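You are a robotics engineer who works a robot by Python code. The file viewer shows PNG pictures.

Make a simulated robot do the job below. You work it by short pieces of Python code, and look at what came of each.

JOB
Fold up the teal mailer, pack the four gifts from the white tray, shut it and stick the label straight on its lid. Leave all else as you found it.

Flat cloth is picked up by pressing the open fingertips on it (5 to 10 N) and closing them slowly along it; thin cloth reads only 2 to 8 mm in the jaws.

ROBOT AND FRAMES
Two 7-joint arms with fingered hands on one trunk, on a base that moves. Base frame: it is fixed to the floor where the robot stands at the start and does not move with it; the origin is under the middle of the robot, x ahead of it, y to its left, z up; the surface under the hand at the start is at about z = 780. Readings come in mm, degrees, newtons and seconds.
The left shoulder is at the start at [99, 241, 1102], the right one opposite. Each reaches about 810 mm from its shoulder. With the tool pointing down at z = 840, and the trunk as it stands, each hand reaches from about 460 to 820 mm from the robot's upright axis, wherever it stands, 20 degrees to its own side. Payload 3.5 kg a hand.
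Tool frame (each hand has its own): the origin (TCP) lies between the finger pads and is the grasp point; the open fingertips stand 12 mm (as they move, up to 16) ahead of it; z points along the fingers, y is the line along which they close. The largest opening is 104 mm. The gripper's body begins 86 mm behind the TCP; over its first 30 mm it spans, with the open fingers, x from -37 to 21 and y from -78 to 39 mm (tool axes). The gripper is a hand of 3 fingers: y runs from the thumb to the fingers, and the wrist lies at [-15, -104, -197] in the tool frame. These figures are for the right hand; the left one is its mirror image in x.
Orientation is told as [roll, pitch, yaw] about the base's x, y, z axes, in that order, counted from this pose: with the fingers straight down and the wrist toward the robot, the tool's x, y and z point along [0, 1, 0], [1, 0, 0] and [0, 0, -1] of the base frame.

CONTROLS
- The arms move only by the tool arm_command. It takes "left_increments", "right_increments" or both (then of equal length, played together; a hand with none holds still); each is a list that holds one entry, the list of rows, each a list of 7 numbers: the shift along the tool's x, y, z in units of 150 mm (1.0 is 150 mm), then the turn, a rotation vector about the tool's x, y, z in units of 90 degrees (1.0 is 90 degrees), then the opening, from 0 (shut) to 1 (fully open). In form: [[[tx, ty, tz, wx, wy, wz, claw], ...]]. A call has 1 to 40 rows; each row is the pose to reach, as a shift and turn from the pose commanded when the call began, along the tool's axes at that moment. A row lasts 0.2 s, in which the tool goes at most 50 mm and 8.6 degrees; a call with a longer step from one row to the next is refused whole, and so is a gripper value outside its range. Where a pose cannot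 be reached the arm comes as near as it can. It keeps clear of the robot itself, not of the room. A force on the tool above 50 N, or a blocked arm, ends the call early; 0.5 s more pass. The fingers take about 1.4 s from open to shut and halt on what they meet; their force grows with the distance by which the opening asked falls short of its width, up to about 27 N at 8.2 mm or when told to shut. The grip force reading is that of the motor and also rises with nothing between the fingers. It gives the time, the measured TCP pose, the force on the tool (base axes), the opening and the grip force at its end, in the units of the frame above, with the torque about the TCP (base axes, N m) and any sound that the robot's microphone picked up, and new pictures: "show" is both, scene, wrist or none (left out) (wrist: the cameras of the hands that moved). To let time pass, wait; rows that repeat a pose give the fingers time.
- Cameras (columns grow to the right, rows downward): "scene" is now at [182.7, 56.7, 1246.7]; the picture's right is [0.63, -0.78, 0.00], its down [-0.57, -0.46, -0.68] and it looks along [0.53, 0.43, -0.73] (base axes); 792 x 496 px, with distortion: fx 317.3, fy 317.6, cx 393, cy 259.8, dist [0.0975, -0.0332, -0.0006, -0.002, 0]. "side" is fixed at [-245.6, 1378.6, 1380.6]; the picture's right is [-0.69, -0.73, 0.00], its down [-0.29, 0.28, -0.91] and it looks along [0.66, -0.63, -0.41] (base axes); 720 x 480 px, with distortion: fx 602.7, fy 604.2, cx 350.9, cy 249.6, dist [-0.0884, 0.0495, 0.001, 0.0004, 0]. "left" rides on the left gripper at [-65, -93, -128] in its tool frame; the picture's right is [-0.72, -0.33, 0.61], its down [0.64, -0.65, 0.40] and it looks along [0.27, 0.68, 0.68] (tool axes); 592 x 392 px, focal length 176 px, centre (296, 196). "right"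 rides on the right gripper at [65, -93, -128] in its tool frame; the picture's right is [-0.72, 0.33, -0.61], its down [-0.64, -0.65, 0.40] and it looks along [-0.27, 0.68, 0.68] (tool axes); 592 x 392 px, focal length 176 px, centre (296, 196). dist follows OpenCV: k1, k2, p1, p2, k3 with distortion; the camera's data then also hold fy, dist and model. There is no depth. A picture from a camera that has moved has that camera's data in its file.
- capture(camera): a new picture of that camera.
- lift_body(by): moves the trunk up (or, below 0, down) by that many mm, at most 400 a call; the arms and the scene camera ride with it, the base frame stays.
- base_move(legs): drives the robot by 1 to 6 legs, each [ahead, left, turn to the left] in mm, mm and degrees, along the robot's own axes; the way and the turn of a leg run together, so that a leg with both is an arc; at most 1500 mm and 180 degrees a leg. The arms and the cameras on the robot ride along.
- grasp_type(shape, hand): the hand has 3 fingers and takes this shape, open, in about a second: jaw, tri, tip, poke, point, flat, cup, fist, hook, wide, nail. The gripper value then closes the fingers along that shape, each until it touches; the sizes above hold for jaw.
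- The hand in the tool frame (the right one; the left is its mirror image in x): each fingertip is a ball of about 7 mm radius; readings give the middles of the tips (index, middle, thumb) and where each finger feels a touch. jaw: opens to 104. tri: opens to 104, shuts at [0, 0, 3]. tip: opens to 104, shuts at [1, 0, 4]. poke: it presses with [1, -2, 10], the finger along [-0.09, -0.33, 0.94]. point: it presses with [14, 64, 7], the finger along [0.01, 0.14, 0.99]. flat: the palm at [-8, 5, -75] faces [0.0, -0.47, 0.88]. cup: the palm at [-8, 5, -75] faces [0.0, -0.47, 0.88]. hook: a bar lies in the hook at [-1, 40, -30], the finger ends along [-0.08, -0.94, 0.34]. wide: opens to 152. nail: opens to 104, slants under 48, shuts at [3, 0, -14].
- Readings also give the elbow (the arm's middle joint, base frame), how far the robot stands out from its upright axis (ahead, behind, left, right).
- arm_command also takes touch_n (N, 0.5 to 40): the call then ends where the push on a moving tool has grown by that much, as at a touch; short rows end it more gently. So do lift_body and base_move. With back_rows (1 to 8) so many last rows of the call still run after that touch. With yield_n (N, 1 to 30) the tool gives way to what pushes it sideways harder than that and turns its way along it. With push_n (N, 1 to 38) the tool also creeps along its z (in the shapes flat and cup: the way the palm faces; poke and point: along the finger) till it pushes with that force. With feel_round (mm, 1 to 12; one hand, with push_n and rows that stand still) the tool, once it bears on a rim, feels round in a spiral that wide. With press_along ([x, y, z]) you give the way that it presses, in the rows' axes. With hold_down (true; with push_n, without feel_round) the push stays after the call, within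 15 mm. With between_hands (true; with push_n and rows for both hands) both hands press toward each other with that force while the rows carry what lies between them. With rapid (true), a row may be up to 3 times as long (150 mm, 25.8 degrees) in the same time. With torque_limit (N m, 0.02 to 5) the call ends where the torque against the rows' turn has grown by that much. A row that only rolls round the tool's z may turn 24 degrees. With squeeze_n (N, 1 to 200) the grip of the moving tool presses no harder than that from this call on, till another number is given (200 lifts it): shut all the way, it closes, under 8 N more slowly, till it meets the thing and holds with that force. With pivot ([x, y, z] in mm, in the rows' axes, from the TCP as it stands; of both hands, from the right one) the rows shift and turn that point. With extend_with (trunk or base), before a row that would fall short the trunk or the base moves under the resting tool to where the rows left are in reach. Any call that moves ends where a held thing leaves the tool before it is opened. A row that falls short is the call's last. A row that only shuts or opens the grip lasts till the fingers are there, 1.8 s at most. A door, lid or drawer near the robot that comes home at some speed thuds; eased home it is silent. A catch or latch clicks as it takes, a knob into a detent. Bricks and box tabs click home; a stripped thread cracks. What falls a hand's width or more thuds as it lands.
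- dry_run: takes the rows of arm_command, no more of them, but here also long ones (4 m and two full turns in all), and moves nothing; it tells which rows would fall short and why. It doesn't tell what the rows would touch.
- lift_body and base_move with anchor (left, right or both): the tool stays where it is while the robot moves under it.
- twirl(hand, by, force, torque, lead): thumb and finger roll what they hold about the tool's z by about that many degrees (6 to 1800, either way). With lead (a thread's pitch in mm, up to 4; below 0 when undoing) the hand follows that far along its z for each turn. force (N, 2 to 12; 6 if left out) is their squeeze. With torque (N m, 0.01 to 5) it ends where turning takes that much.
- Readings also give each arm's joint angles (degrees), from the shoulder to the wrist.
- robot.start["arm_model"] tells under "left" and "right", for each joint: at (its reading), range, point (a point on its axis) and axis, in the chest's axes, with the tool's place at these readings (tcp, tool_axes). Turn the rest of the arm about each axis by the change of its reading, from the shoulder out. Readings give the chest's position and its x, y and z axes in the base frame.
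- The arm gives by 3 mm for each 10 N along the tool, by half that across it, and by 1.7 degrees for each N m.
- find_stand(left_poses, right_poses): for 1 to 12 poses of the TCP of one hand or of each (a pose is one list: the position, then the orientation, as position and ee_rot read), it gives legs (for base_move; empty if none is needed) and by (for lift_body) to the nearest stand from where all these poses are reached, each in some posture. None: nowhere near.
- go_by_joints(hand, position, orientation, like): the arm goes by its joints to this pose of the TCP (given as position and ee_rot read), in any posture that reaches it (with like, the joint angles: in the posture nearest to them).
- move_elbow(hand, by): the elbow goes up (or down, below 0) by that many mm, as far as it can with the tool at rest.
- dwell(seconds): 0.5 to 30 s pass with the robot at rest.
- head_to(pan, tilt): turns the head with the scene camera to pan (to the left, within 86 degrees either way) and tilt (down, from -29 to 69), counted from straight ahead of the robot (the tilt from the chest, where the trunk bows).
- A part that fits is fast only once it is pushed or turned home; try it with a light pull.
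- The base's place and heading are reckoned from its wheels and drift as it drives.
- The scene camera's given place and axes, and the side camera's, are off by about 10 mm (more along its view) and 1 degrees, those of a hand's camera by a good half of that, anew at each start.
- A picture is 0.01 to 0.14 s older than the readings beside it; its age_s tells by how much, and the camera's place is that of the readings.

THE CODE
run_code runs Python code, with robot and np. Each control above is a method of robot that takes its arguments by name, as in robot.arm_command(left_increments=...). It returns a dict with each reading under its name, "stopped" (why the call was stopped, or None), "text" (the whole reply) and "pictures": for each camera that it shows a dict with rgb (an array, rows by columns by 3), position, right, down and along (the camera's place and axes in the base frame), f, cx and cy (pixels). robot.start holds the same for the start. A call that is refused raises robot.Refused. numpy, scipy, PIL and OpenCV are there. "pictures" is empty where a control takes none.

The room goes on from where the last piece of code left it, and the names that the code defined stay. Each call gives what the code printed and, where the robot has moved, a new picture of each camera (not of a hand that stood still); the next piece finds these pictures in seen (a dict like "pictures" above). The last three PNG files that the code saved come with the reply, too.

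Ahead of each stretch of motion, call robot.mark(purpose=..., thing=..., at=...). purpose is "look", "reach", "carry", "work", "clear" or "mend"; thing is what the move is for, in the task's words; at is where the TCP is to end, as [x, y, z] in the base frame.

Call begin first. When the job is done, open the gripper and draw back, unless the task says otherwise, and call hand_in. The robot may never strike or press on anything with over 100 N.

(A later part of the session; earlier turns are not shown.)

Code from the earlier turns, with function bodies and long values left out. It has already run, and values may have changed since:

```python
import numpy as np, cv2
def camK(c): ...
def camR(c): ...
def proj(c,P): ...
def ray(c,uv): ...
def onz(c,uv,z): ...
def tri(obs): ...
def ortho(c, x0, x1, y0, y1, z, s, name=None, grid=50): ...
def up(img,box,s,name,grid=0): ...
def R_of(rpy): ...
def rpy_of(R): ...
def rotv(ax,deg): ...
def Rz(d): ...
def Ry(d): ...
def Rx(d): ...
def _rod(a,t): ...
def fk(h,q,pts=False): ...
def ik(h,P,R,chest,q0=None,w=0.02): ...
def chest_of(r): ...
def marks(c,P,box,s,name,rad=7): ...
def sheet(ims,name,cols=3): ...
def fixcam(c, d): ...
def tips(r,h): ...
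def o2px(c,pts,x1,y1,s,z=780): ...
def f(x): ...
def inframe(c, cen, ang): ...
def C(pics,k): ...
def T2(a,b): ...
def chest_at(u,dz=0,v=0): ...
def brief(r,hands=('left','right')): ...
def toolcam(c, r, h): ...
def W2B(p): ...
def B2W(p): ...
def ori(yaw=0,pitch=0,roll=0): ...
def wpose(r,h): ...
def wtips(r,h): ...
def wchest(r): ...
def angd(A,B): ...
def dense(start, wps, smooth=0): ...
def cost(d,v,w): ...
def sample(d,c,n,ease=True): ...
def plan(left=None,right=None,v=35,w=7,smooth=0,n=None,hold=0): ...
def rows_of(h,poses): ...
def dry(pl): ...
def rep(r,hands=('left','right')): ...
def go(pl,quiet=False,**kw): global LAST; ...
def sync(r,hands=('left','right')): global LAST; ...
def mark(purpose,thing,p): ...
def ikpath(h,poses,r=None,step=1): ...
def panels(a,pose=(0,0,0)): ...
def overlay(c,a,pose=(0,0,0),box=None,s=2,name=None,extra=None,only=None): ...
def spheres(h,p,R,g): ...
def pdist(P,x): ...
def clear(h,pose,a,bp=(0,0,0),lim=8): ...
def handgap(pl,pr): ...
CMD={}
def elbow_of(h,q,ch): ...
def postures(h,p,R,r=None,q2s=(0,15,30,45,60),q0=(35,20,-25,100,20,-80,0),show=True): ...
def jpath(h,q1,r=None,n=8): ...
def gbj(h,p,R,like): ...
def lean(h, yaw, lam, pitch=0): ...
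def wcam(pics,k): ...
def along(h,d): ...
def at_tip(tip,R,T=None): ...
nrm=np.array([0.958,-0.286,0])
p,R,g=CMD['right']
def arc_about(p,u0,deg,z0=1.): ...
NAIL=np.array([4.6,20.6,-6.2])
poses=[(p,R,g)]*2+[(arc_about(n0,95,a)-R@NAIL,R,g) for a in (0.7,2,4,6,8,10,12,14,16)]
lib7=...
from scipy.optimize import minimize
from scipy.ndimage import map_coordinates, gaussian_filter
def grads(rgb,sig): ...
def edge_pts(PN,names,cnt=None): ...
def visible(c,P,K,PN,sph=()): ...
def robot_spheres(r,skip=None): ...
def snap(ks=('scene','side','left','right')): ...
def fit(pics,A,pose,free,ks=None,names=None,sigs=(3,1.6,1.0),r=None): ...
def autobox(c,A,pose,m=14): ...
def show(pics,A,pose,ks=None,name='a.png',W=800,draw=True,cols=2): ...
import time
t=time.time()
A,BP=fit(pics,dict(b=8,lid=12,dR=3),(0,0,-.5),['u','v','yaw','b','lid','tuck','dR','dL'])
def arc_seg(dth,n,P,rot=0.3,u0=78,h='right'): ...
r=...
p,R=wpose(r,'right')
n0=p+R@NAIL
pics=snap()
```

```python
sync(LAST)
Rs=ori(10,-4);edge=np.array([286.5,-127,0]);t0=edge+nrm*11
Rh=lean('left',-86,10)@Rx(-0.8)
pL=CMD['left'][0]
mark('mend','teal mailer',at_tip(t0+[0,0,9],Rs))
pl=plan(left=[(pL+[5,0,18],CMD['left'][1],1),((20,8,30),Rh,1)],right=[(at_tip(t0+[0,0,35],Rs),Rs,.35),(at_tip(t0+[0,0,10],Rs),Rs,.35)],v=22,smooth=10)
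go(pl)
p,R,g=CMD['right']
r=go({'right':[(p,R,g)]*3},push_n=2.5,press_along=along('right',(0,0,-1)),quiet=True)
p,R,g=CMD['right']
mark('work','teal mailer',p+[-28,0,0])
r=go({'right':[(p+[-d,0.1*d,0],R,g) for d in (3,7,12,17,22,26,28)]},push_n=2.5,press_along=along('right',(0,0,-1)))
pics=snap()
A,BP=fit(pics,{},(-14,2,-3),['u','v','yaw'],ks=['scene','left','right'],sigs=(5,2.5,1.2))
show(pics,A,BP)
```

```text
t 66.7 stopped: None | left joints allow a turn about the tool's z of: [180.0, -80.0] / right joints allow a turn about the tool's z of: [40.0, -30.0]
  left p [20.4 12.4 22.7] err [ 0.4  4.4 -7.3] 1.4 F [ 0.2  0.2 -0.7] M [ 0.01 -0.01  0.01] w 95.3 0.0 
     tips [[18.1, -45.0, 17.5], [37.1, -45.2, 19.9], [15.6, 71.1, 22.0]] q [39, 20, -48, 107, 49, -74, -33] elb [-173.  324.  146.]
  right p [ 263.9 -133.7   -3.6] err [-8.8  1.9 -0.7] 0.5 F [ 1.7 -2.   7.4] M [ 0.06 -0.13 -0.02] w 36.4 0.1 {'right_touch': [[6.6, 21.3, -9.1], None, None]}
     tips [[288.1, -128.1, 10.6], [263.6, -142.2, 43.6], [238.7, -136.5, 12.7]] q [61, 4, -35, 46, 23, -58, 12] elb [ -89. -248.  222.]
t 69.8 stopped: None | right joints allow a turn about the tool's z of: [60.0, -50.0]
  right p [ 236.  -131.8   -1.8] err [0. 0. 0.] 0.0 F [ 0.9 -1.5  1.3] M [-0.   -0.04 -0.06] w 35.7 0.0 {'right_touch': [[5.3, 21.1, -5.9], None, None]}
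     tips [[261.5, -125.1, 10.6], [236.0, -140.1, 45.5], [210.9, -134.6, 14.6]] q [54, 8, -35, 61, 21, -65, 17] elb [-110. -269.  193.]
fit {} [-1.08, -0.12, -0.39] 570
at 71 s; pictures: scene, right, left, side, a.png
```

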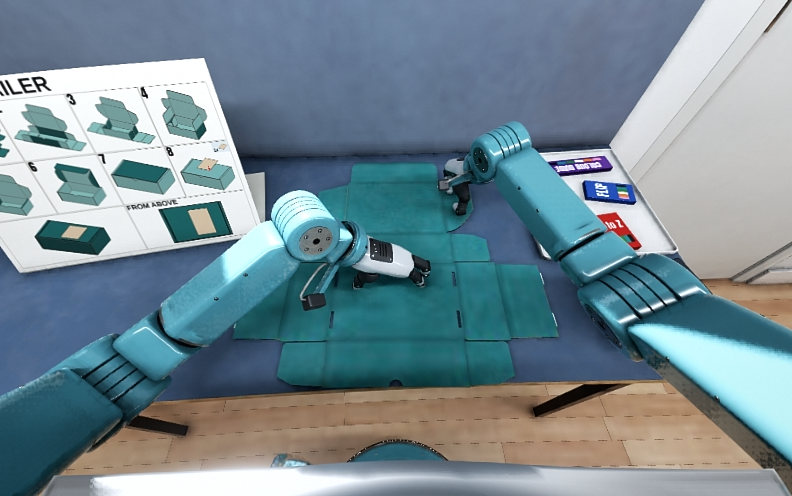

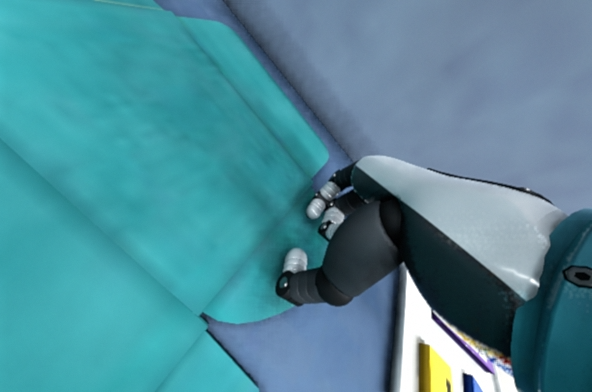

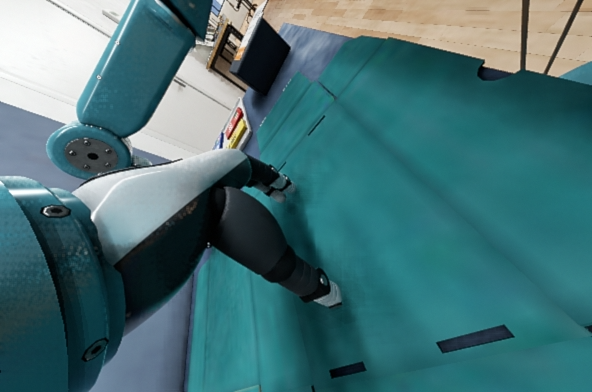

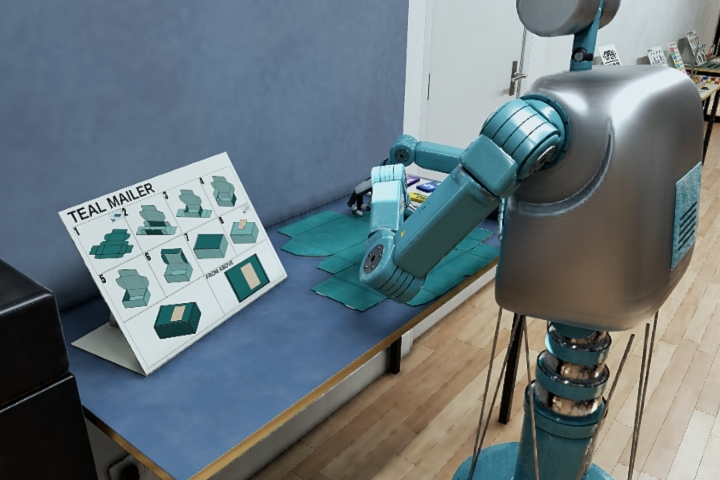

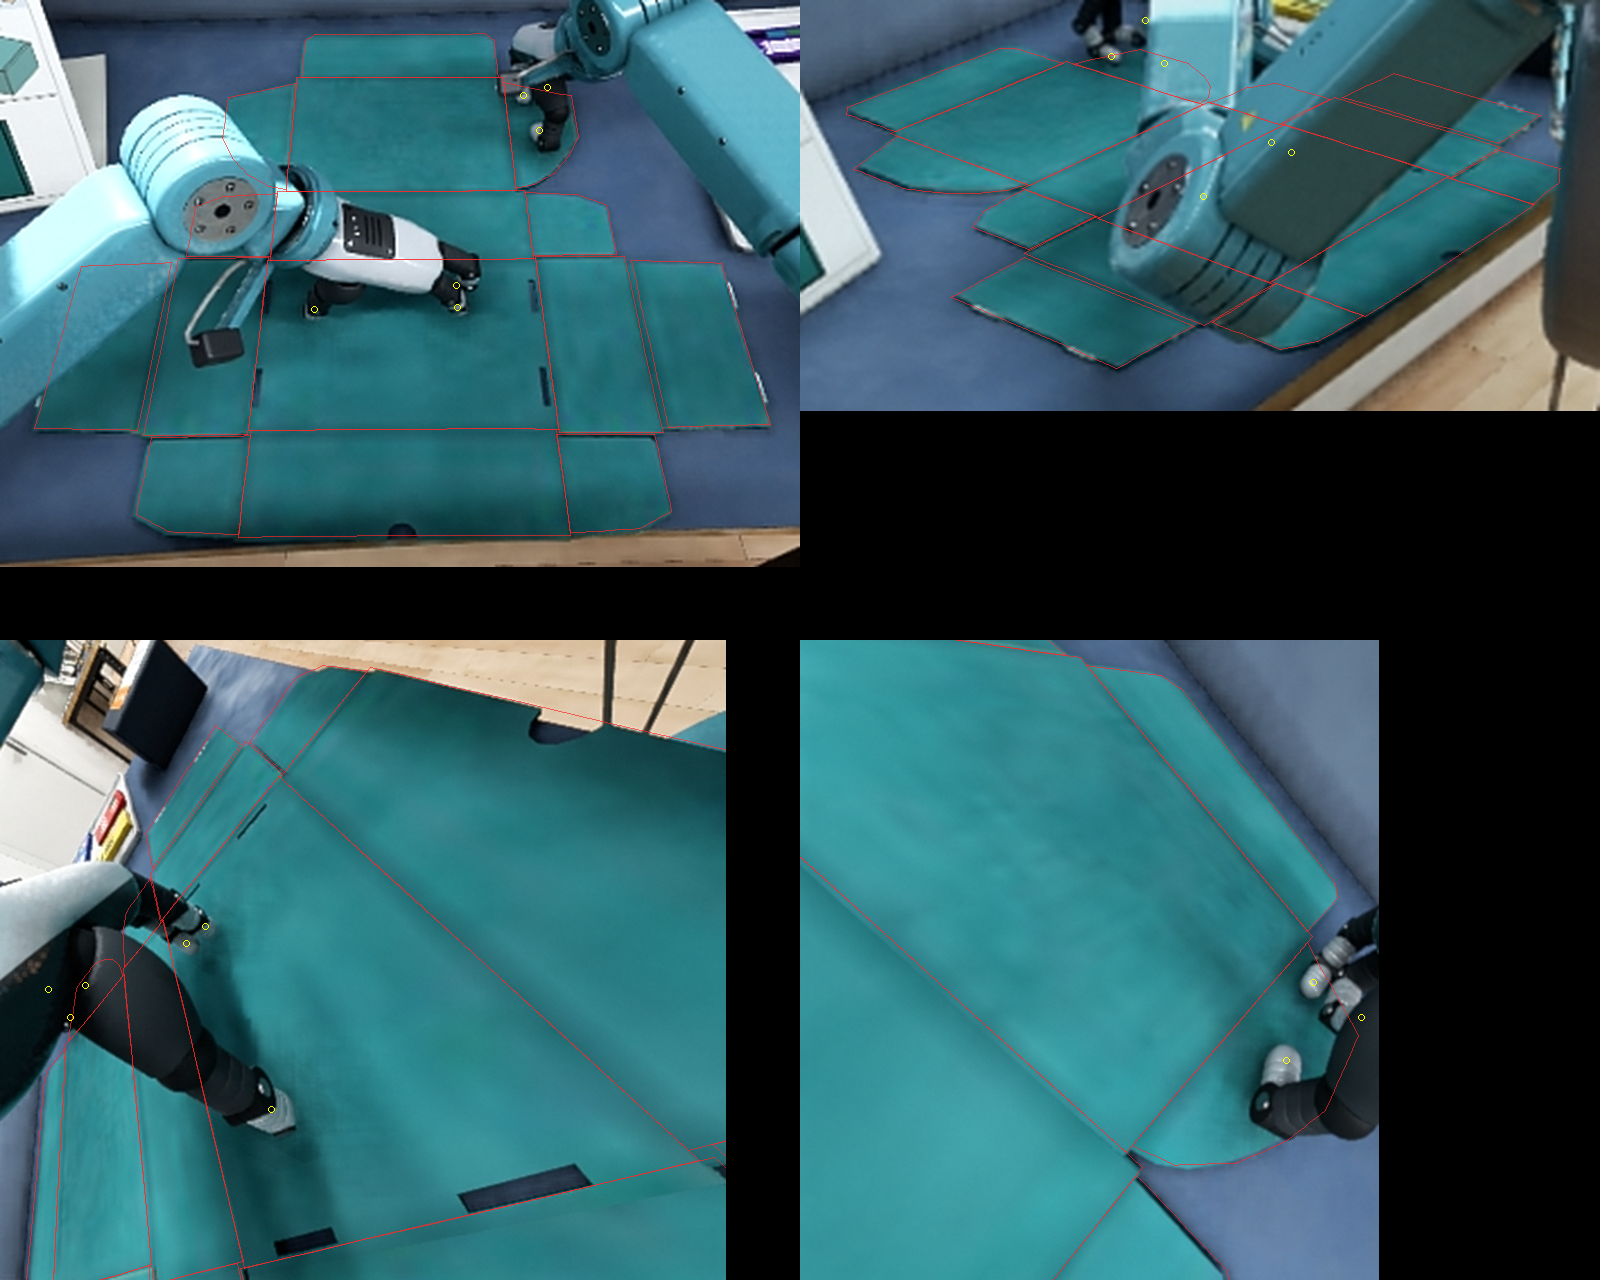

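```python
rr=robot.capture(camera='right');print([k for k in rr.keys()])
def now():
    global LAST
    r=robot.capture(camera='side')
    return r
sync(LAST)
p,R,g=CMD['right'];Rs=ori(10,-4)
t0=np.array([284.8,-127,0])+nrm*11
mark('mend','teal mailer',at_tip(t0+[0,0,9],Rs))
r=go(plan(right=[(p+[5,0,8],Rs,.35),(at_tip(t0+[-2,0,18],Rs),Rs,.35),(at_tip(t0+[0,0,10.5],Rs),Rs,.35)],v=12,smooth=3))
tp=wtips(r,'right')[0]
if np.linalg.norm(tp[:2]-t0[:2])<3:
    p,R,g=CMD['right']
    r=go({'right':[(p,R,g)]*3},push_n=2.5,press_along=along('right',(0,0,-1)))
    p,R,g=CMD['right']
    mark('work','teal mailer',p+[-28,0,0])
    r=go({'right':[(p+[-d,0.1*d,0],R,g) for d in (3,7,12,17,22,26,28)]},push_n=2.5,press_along=along('right',(0,0,-1)))
pics=snap()
A,BP=fit(pics,{},(-14,2,-3),['u','v','yaw'],ks=['scene','left','right'],sigs=(5,2.5,1.2))
show(pics,A,BP)
```

```text
['stopped', 'text', 'taken', 'pictures']
t 75.0 stopped: None | right joints allow a turn about the tool's z of: [40.0, -20.0]
  right p [ 268.3 -135.7   -3.3] err [-2.7 -0.1 -0.9] 0.4 F [-0.1  0.3  1.1] M [-0.01  0.02  0.  ] w 36.5 0.1 
     tips [[293.5, -130.0, 8.7], [268.5, -144.0, 44.0], [243.2, -138.5, 13.2]] q [62, 4, -34, 43, 23, -58, 11] elb [ -85. -244.  220.]
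t 76.0 stopped: None | right joints allow a turn about the tool's z of: [40.0, -20.0]
  right p [ 268.7 -135.5   -5.4] err [0. 0. 0.] 0.0 F [-0.1  0.9  1.5] M [ 0.03 -0.01 -0.04] w 36.5 0.1 {'right_mean force': [0.2, -0.29, 0.13], 'right_touch': [[4.9, 22.1, -7.2], None, None]}
     tips [[294.0, -130.1, 7.0], [268.8, -143.8, 41.9], [243.6, -138.3, 11.1]] q [62, 3, -34, 43, 23, -57, 11] elb [ -83. -248.  225.]
t 78.1 stopped: None | right joints allow a turn about the tool's z of: [60.0, -40.0]
  right p [ 241.1 -131.2   -4.1] err [0. 0. 0.] 0.0 F [ 2.9 -1.   3.9] M [ 0.   -0.07 -0.05] w 36.1 0.0 {'right_touch': [[5.0, 22.3, -6.3], None, None]}
     tips [[268.0, -125.6, 8.6], [241.1, -139.6, 43.2], [216.0, -134.0, 12.3]] q [56, 7, -35, 58, 21, -64, 16] elb [-108. -264.  198.]
fit {} [-20.25, 8.51, -1.68] 537
at 80 s; pictures: scene, right, side, a.png
```

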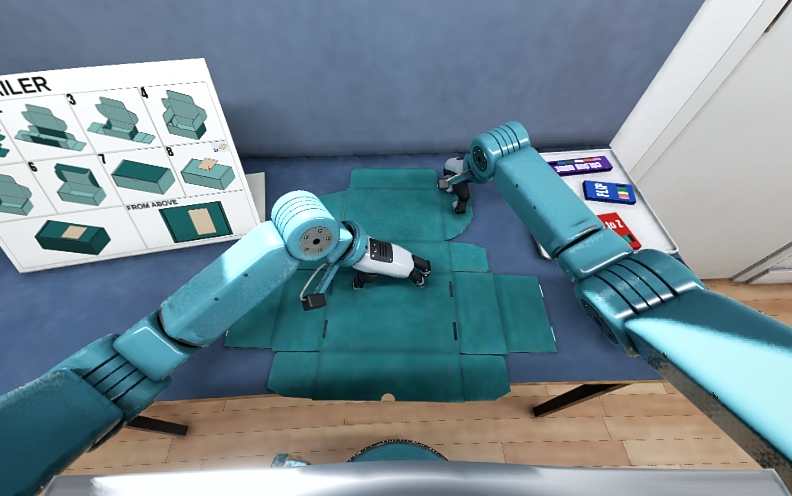

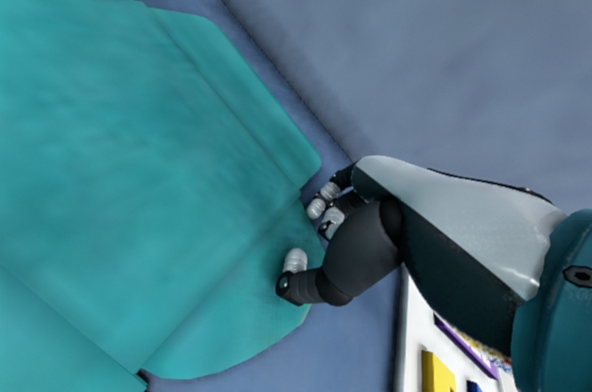

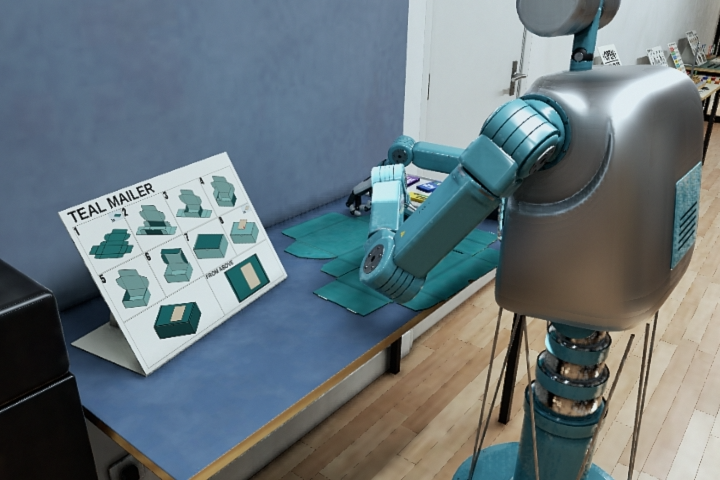

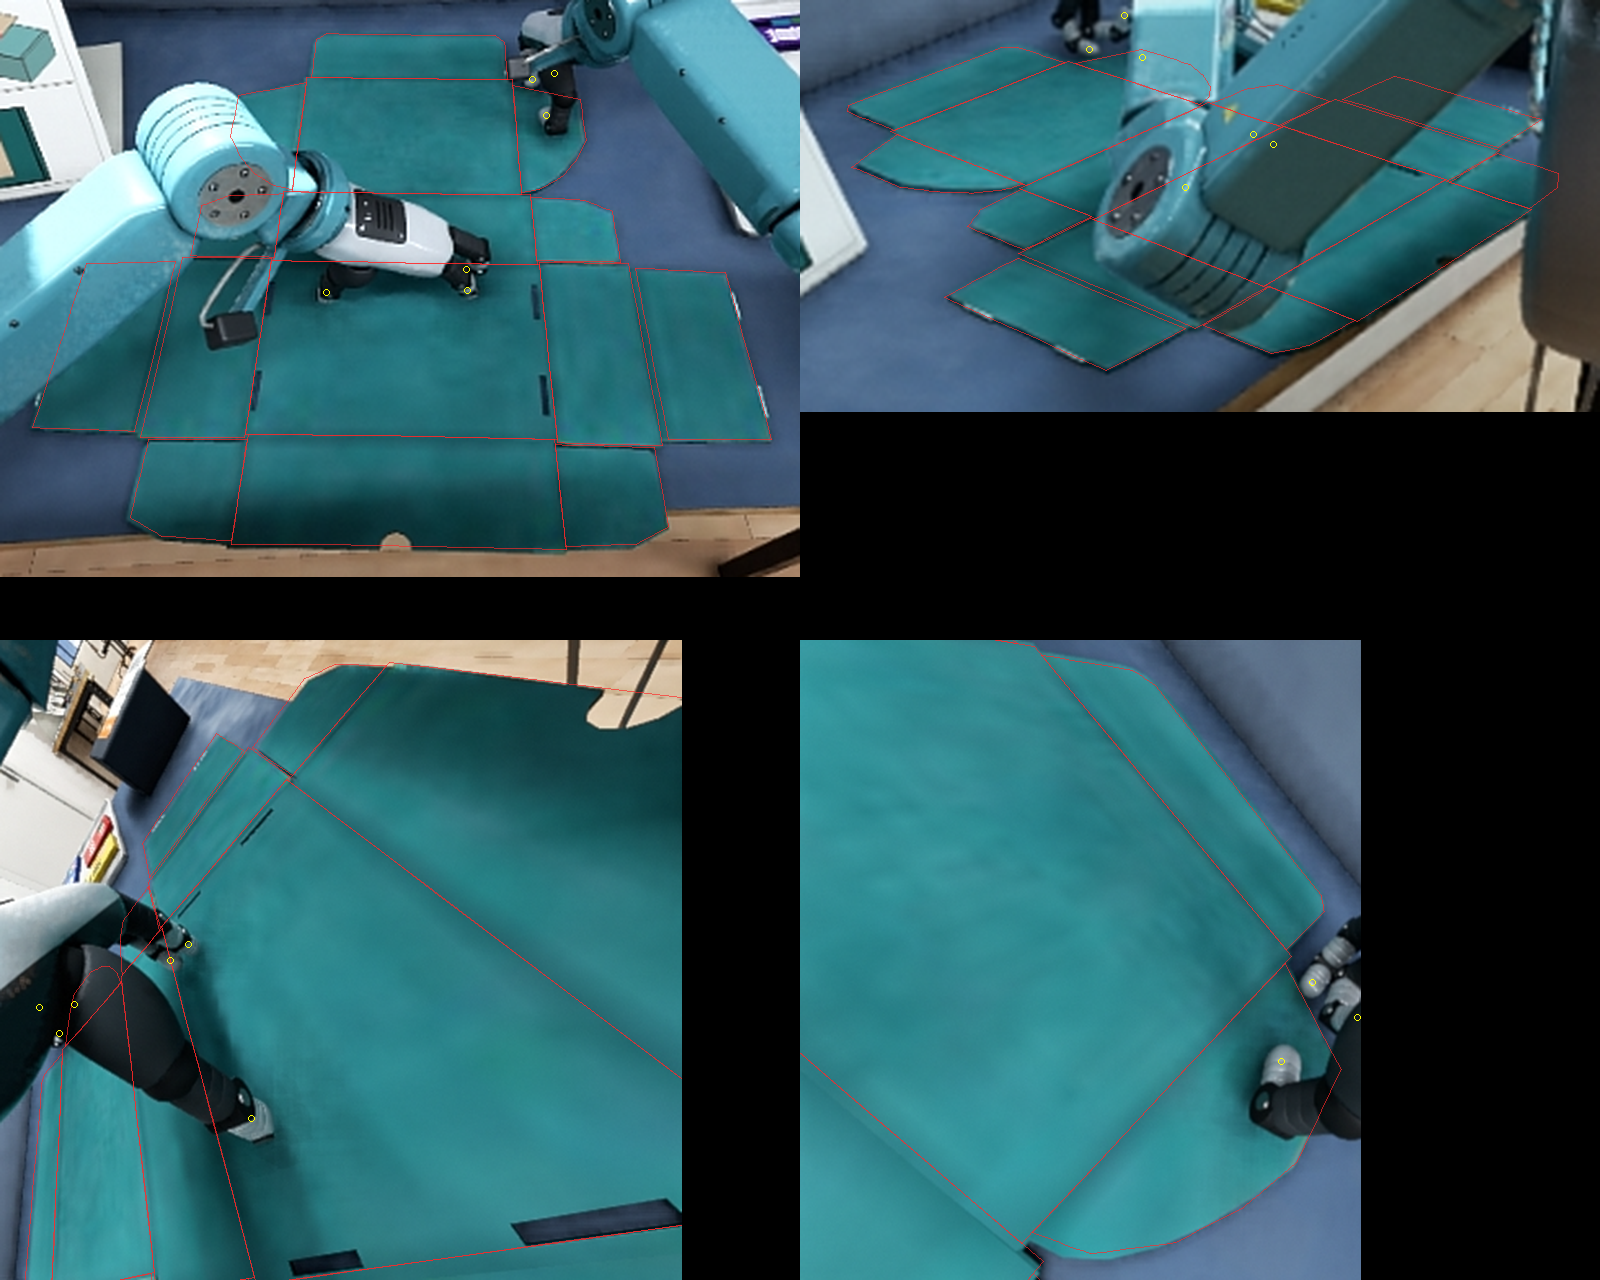

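```python
sync(LAST)
p,R,g=CMD['right']
mark('reach','teal mailer front wall',(120,-170,60))
go(plan(right=[(p+[2,-2,15],R,g),(p+[-35,-35,60],ori(25,5),g)],v=25,smooth=8),quiet=True)
r=robot.base_move(legs=[[-90,0,0]],anchor='left');sync(r);rep(r);print(wchest(r)[0])
pics=snap()
A,BP=fit(pics,{},BP,['u','v','yaw'],ks=['scene','left','right'],sigs=(2.5,1.2))
A_,BPs=fit(pics,{},BP,['u','v','yaw'],ks=['side'],sigs=(2.5,1.2))
show(pics,A,BP)
c=wcam(pics,'scene')
print('table edge',np.round(onz(c,[(100,400),(650,380)],0)))
```

```text
t 84.3 stopped: None | 
  left p [19.9 10.2 22.2] err [0. 0. 0.] 0.0 F [ 0.2 -0.2  0.3] M [-0.   -0.01  0.  ] w 95.3 0.2 
     tips [[17.6, -47.1, 17.1], [36.7, -47.3, 19.5], [15.0, 68.9, 21.4]] q [50, 14, -46, 84, 56, -71, -46] elb [-216.  291.  172.]
  right p [ 115.3 -166.9   54.8] err [0. 0. 0.] 0.0 F [ 0.2 -0.2  0.2] M [ 0.02  0.01 -0.03] w 36.2 0.0 
     tips [[137.6, -155.1, 71.5], [110.9, -177.5, 101.4], [89.8, -177.0, 67.2]] q [47, 22, -31, 85, 35, -67, 2] elb [-240. -340.  177.]
[-4.48622064e+02 -2.69360297e-01  3.91300000e+02]
fit {} [-21.7, 11.1, -2.0] 652
fit {} [-24.68, 10.45, -1.58] 267
table edge [[-250.  439.    0.]
 [-234. -388.    0.]]
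at 86 s; pictures: scene, right, side, a.png
```

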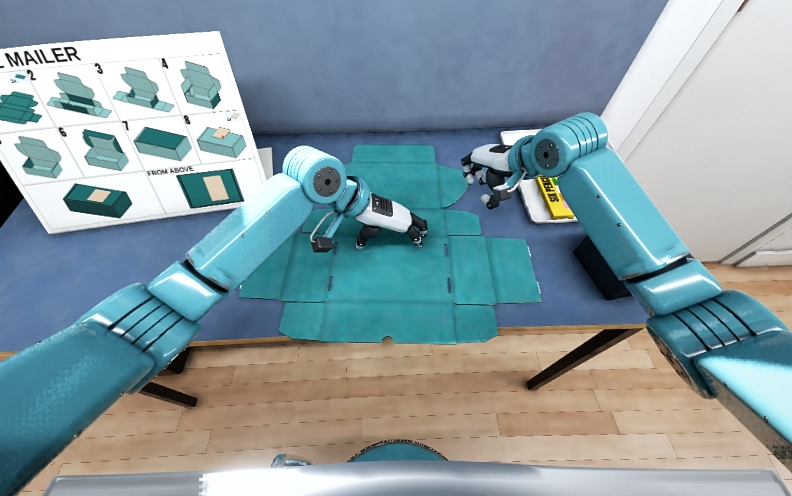

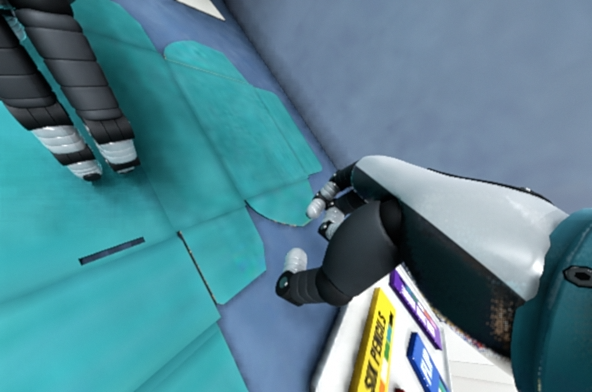

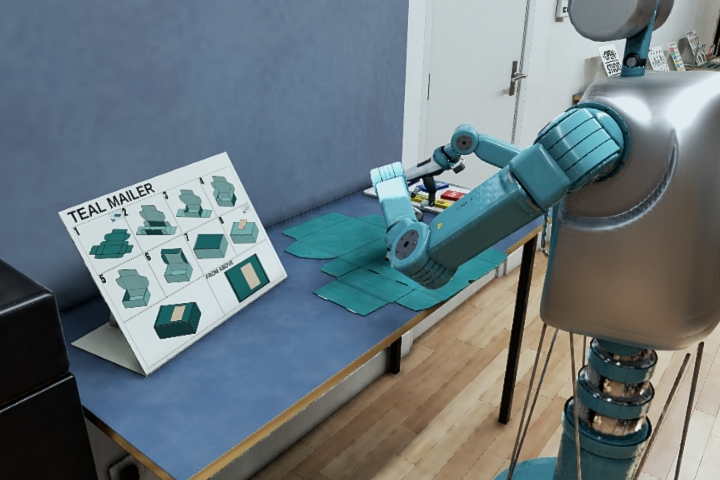

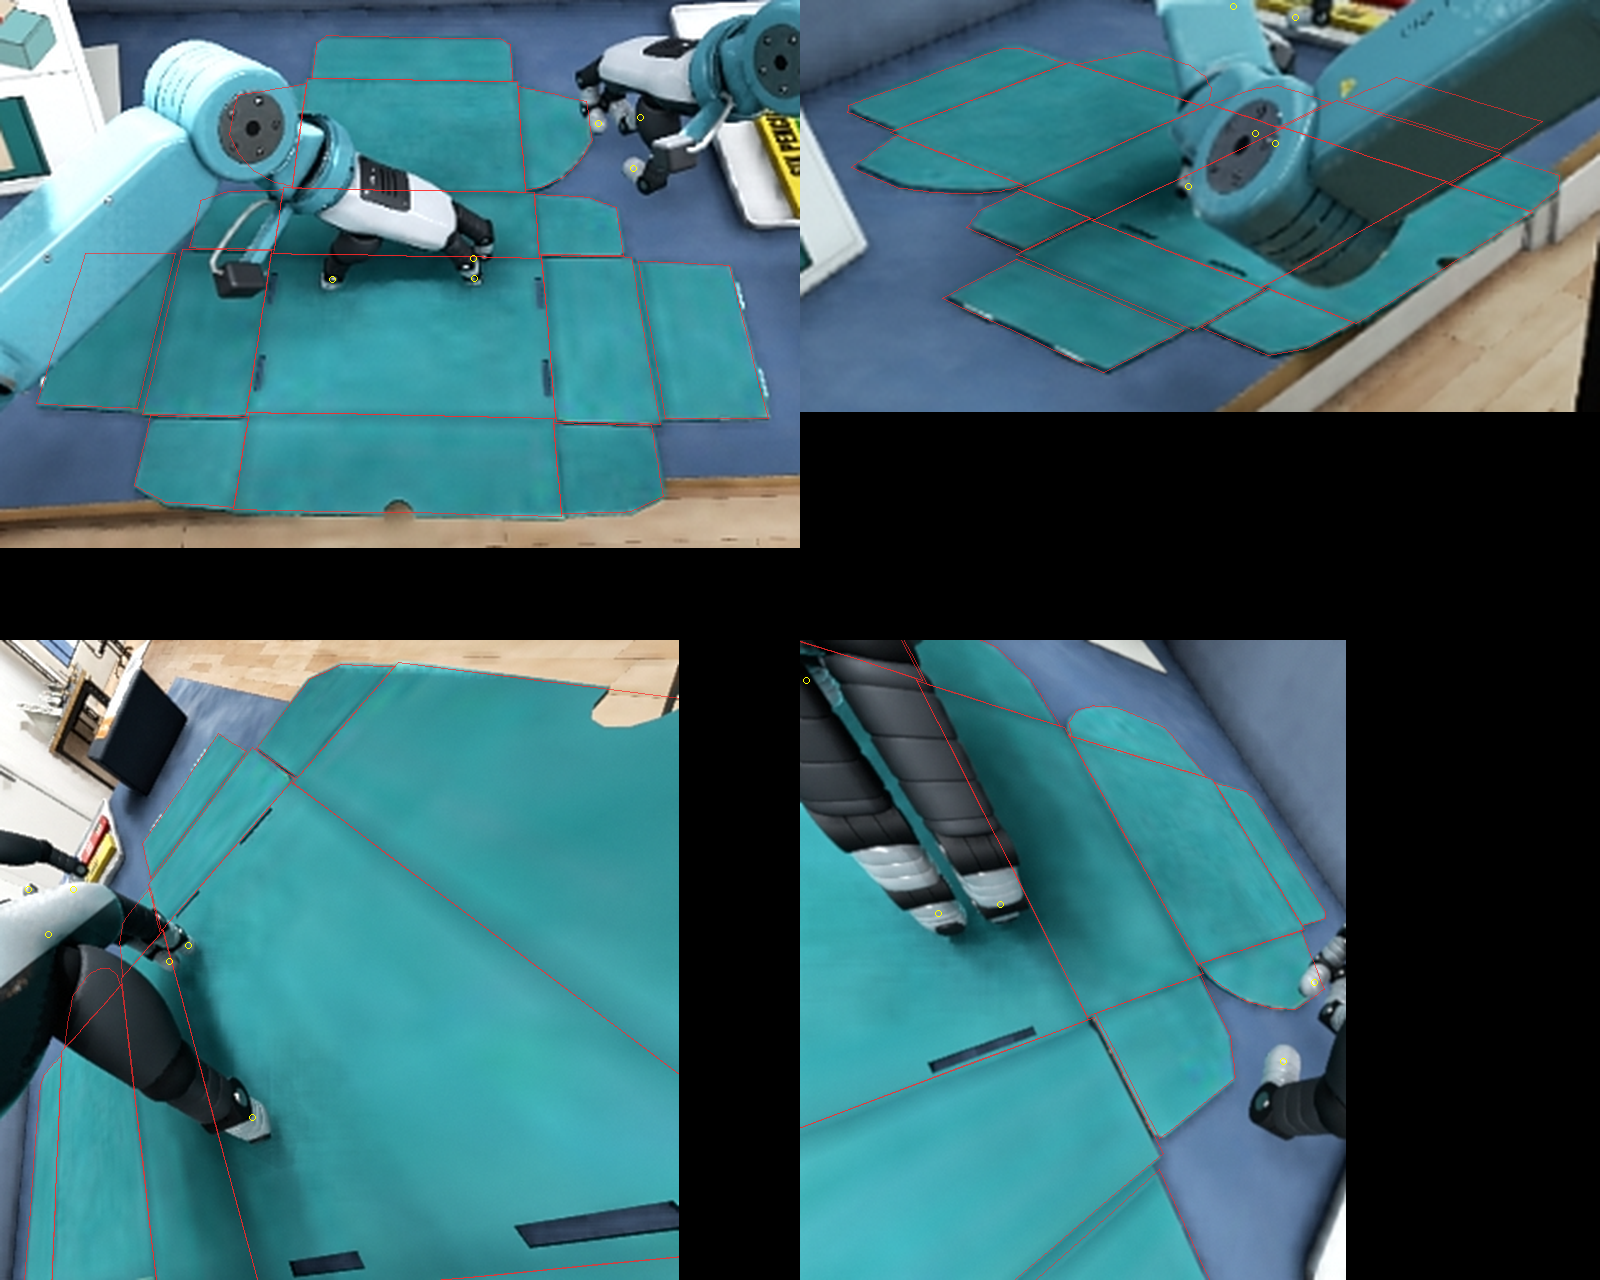

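```python
lib8=r'''
def bx(p): return Rz(BP[2])@np.asarray(p,float)+np.array([BP[0],BP[1],0])
def xb(p): return (np.asarray(p,float)-np.array([BP[0],BP[1],0]))@Rz(BP[2])
def bR(R): return Rz(BP[2])@R
def along(h,d): return [float(x) for x in CMD[h][1].T@np.array(d,float)]
def tp(tip,R,T,g):
    # pose that puts tool point T at box-frame point tip, R in box frame
    Rw=bR(R);return (bx(tip)-Rw@np.asarray(T,float),Rw,g)
def press(h,n,rows=4,d=(0,0,-1),hold=True):
    p,R,g=CMD[h];return go({h:[(p,R,g)]*rows},push_n=n,press_along=along(h,d),hold_down=hold)
'''
open('lib8.py','w').write(lib8); exec(lib8)
ortho(wcam(pics,'scene'),-220,-80,-300,300,0,2.6,'a.png',20)
TT=np.array([1.5,-26.2,-14.7])   # right thumb tip, nail shape, g=.35
def fw(th,rho=66,v=-100,off=9):
    t=np.radians(th);return np.array([-76-rho*np.cos(t)-off*np.sin(t),v,1+rho*np.sin(t)-off*np.cos(t)])
def fwR(th): 
    k=np.clip(th/100,0,1);return ori(35*(1-k)+0*k,32*(1-k)+5*k)
def fwpose(th,rho=None): 
    rho=rho or 67-7*min(th/40,1);return tp(fw(th,rho),fwR(th),TT,.35)
pre=[tp((-120,-170,70),ori(35,25),TT,.35),tp((-172,-112,15),fwR(0),TT,.35),tp((-170,-110,-12),fwR(0),TT,.35),tp((-143,-100,-12),fwR(0),TT,.35)]
arc=[fwpose(t) for t in range(0,111,10)]
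HLp=(bx((32,12,14)),bR(lean('left',-86,10)@Rx(-1.8)),1)
pl=plan(right=pre+arc);dry(pl)
for t in (0,20,50,80,110,135,150): print(t,clear('right',fwpose(t),dict(f=t),BP,6),handgap(HLp,fwpose(t)),clear('left',HLp,dict(f=t),BP,6))
ikpath('right',pl['right'],step=4)
```

```text
DRY 19 rows: every row is in reach
right fingertips at the last pose, as now bent (base frame): [[556.0, 286.0, 844.0], [524.0, 274.0, 874.0], [505.0, 283.0, 841.0]]
0 {'thumb/table': -30.2, 'thumb/front': -7.3, 'thumb/efR': -3.1, 'thumbbase/front': 0.1, 'thumbbase/efR': 1.5, 'finger/front': -5.4, 'finger/table': -3.4} (109.8, 'finger', 'finger') {'thumb/base': -0.3, 'thumb/table': 1.7, 'finger/base': 1.9, 'finger/table': 3.9}
20 {'thumb/table': -8.8, 'thumb/front': -7.7, 'thumb/efR': -2.0, 'thumbbase/front': -1.0, 'thumbbase/efR': 1.6, 'finger/front': 4.9} (100.9, 'fingerbase', 'finger') {'thumb/base': -0.3, 'thumb/table': 1.7, 'finger/base': 1.9, 'finger/table': 3.9}
50 {'thumb/front': -3.5, 'thumb/efR': 2.2, 'thumbbase/front': 0.3, 'thumbbase/efR': 4.6} (80.4, 'fingerbase', 'finger') {'thumb/base': -0.3, 'thumb/table': 1.7, 'finger/base': 1.9, 'finger/table': 3.9}
80 {'thumb/front': -0.3} (60.0, 'fingerbase', 'finger') {'thumb/base': -0.3, 'thumb/table': 1.7, 'finger/base': 1.9, 'finger/table': 3.9}
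110 {'thumb/front': -7.4, 'thumb/efR': 5.0} (41.0, 'finger', 'finger') {'thumb/base': -0.3, 'thumb/table': 1.7, 'finger/base': 1.9, 'finger/table': 3.9}
135 {'thumb/front': -6.2, 'thumb/efR': 4.6} (30.7, 'finger', 'finger') {'thumb/base': -0.3, 'thumb/table': 1.7, 'finger/base': 1.9, 'finger/table': 3.9}
150 {'thumb/front': -7.6, 'thumb/efR': 4.4} (30.5, 'finger', 'finger') {'thumb/base': -0.3, 'thumb/table': 1.7, 'finger/base': 1.9, 'finger/table': 3.9}
0 [  98. -165.   56.] [ 43.  23. -30.  91.  34. -67.   4.] 0.0
4 [ -40. -149.   63.] [ 14.  34. -24. 127.  27. -58.  11.] 0.0
8 [-152. -103.   37.] [-17.  30. -23. 137.   7. -34.   7.] 0.0
12 [-137.  -72.   12.] [-16.  15. -26. 131.  -4. -38.   5.] 0.0
16 [-90. -85.  49.] [ -3. -10. -25. 131. -24. -77.   7.] 0.0
18 [-62. -89.  48.] [  5. -16. -22. 124. -27. -83.   9.] 0.0
at 88 s; pictures: scene, side, a.png
```

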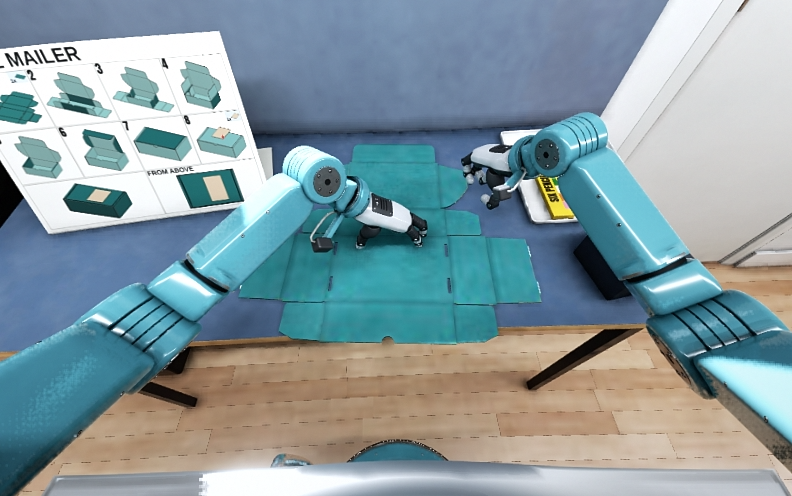

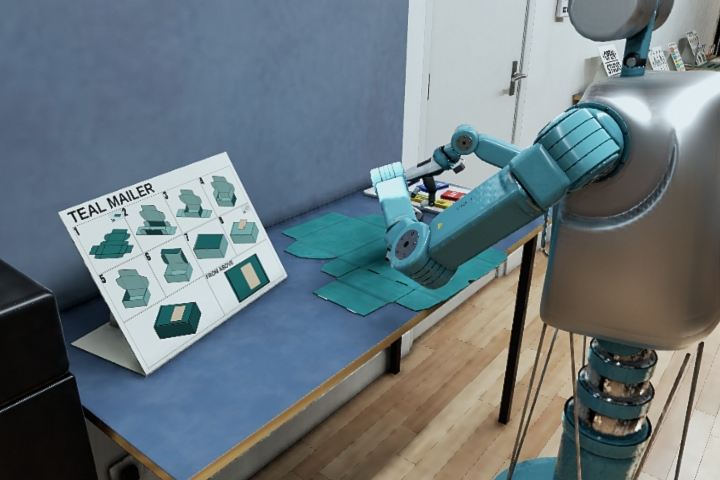

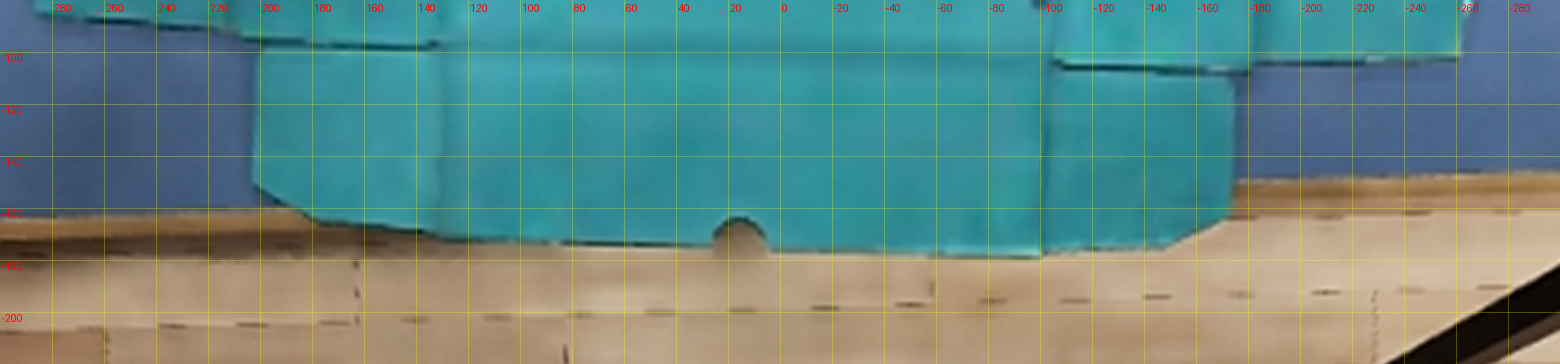

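```python
lib9=r'''
SHAPE=globals().get('SHAPE',{'left':'jaw','right':'nail'})
_sph_jaw=globals().get('_sph_jaw',spheres)
def spheres(h,p,R,g):
    if SHAPE[h]!='nail' or g>.55: return _sph_jaw(h,p,R,g)
    m=1 if h=='right' else -1;d=52*(g-.35);o=[]
    def seg(a,b,ra,rb,n,nm):
        for t in np.linspace(0,1,n):o.append((np.array(a)*(1-t)+np.array(b)*t,ra*(1-t)+rb*t,nm))
    seg((1.5,-26.2-d,-14.7),(1,-44-d,-17),8,8.5,3,'thumb');seg((1,-44-d,-17),(0,-45-d*.6,-48),8.5,11,4,'thumbprox');seg((0,-45-d*.6,-48),(0,-28,-85),13,17,4,'thumbbase')
    seg((1,24+d,-14.6),(1,35+d,-19),7,7,2,'finger');seg((1,35+d,-19),(3,46+d*.7,-36),7.5,8.5,3,'fingerprox');seg((3,46+d*.7,-36),(8,35,-72),8.5,10,4,'fingerbase')
    seg((-8,-4,-47),(-9,8,-38),7,8,2,'middle');seg((-9,8,-38),(-12,28,-38),8,8,3,'middle');seg((-12,28,-38),(-15,35,-72),8,10,4,'fingerbase')
    seg((-4,30,-80),(-8,-45,-120),20,26,6,'palm');o.append((np.array([-15,-58,-148.]),35,'collar'));o.append((np.array([-15,-104,-197.]),50,'wrist'));o.append((np.array([68,-97,-132.]),22,'cam'))
    return [(np.asarray(p)+R@(c*np.array([m,1,1])),r,n) for c,r,n in o]
'''
open('lib9.py','w').write(lib9); exec(lib9)
for t in (0,20,50,80,110,135): print(t,clear('right',fwpose(t),dict(f=t),BP,6),handgap(HLp,fwpose(t)))
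mark('reach','teal mailer front wall',pre[2][0])
r=go(plan(left=[(HLp[0]+[0,0,2],HLp[1],1)],right=pre[:3],smooth=12))
r=press('left',15)
```

```text
0 {'thumb/front': 0.0, 'thumbprox/front': 2.1, 'thumbprox/efR': 3.8} (110.4, 'fingerbase', 'fingerprox')
20 {'thumb/front': -0.0, 'thumbprox/front': 4.2, 'thumbprox/efR': 5.8} (97.9, 'fingerbase', 'fingerprox')
50 {'thumb/front': 0.0} (76.6, 'fingerbase', 'fingerprox')
80 {'thumb/front': 0.0} (59.5, 'fingerbase', 'fingerprox')
110 {'thumb/front': -0.0} (46.3, 'finger', 'fingerprox')
135 {'thumb/front': 0.0} (36.5, 'fingerbase', 'fingerprox')
t 91.6 stopped: None | left joints allow a turn about the tool's z of: [130.0, -90.0] / right joints allow a turn about the tool's z of: [30.0, -240.0]
  left p [ 9.9 21.9 16.2] err [-0.8 -0.1  0.2] 0.3 F [-0.3  0.  -0.3] M [-0.03  0.01 -0.03] w 95.3 0.2 
     tips [[4.6, -35.4, 12.9], [23.6, -36.5, 15.5], [8.0, 80.7, 13.5]] q [47, 17, -45, 86, 60, -70, -50] elb [-228.  305.  169.]
  right p [-170.3  -78.5  -11.5] err [-0.8 -0.7 -0.9] 0.4 F [-0.6  0.4  0.1] M [-0.01 -0.01  0.01] w 36.2 0.1 
     tips [[-158.7, -69.4, 15.0], [-190.4, -100.8, 25.9], [-196.3, -93.5, -13.2]] q [-22, 25, -27, 127, -2, -20, 7] elb [-555. -353.  136.]
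t 92.9 stopped: None | left joints allow a turn about the tool's z of: [100.0, -90.0]
  left p [ 9.3 21.  11.5] err [0. 0. 0.] 0.0 F [-1.4 -1.  15.6] M [0.41 0.02 0.07] w 98.6 0.1 {'left_mean force': [-1.28, -0.83, 10.28], 'left_still pressing with': 15, 'left_touch': [[-7.2, 59.4, 9.0], [7.0, 60.5, 11.4], [-2.6, -64.1, 5.3]]}
     tips [[5.5, -38.7, 9.1], [23.1, -37.4, 10.9], [7.8, 81.7, 8.9]] q [47, 16, -45, 85, 59, -69, -51] elb [-230.  304.  169.]
at 93 s; pictures: scene, right, left, side
```

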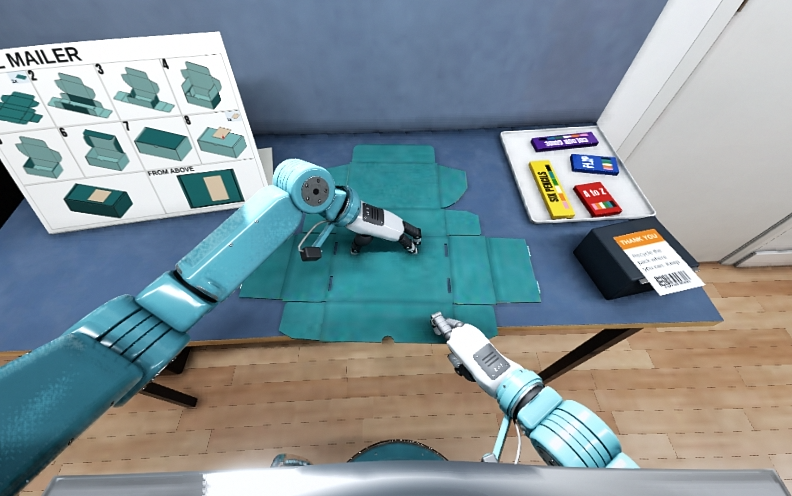

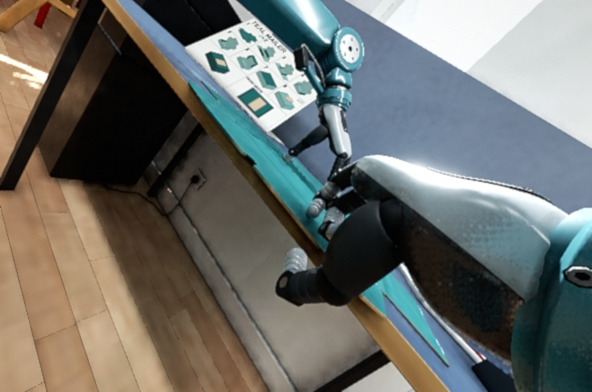

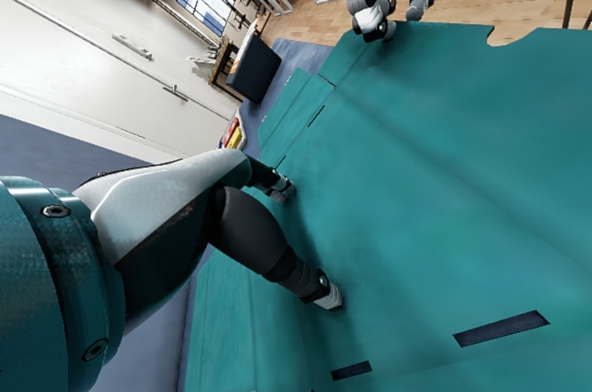

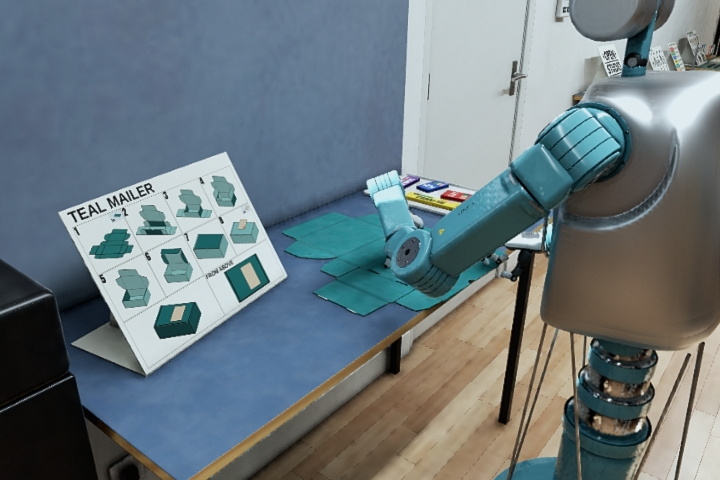

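```python
mark('work','teal mailer front wall',fwpose(115)[0])
pl=plan(right=[pre[3]]+[fwpose(t) for t in range(0,116,5)],v=14,w=5,hold=3);dry(pl)
r=go(pl);rep(r,('left',))
pics=snap()
A,BP=fit(pics,dict(f=115),BP,['u','v','yaw','f','efL','efR'],sigs=(3,1.3),names=['base','front','efL','efR','oL','oR','iL','iR','ebR','lid','dR','tuck'])
show(pics,A,BP)
```

```text
DRY 17 rows: every row is in reach
right fingertips at the last pose, as now bent (base frame): [[562.0, 287.0, 843.0], [530.0, 274.0, 873.0], [510.0, 284.0, 839.0]]
t 96.8 stopped: None | right joints allow a turn about the tool's z of: [30.0, -250.0]
  right p [-58.7 -88.8  48.7] err [-2.1  0.5  1.9] 0.3 F [-3.5 -0.6  1.1] M [ 0.01 -0.    0.01] w 36.7 0.0 {'right_mean force': [-3.73, -1.24, 0.95], 'right_touch': [None, None, [3.1, -19.5, -15.0]]}
     tips [[-33.6, -88.5, 65.6], [-67.8, -96.6, 95.2], [-86.1, -86.3, 60.9]] q [18, 7, -36, 123, -14, -93, 35] elb [-359. -261.   96.]
t 96.8 stopped: None | right joints allow a turn about the tool's z of: [30.0, -250.0]
  left p [13.  20.6 12.7] err [ 3.7 -0.4  1.2] 0.5 F [ 3.8 -2.6 14.9] M [ 0.34  0.   -0.27] w 93.4 0.0 {'left_mean force': [3.77, -1.46, 14.42], 'left_still pressing with': 15, 'left_touch': [[-9.2, 57.2, 9.7], None, [-3.8, -64.3, 8.4]]}
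     tips [[8.4, -32.1, 9.5], [26.4, -37.9, 12.1], [11.4, 78.4, 9.5]] q [47, 16, -45, 85, 60, -69, -52] elb [-228.  304.  169.]
fit {'f': 142.3, 'efL': -3.6, 'efR': 5.4} [5.2, -71.33, 7.2] 625
at 98 s; pictures: scene, right, left, side, a.png
```

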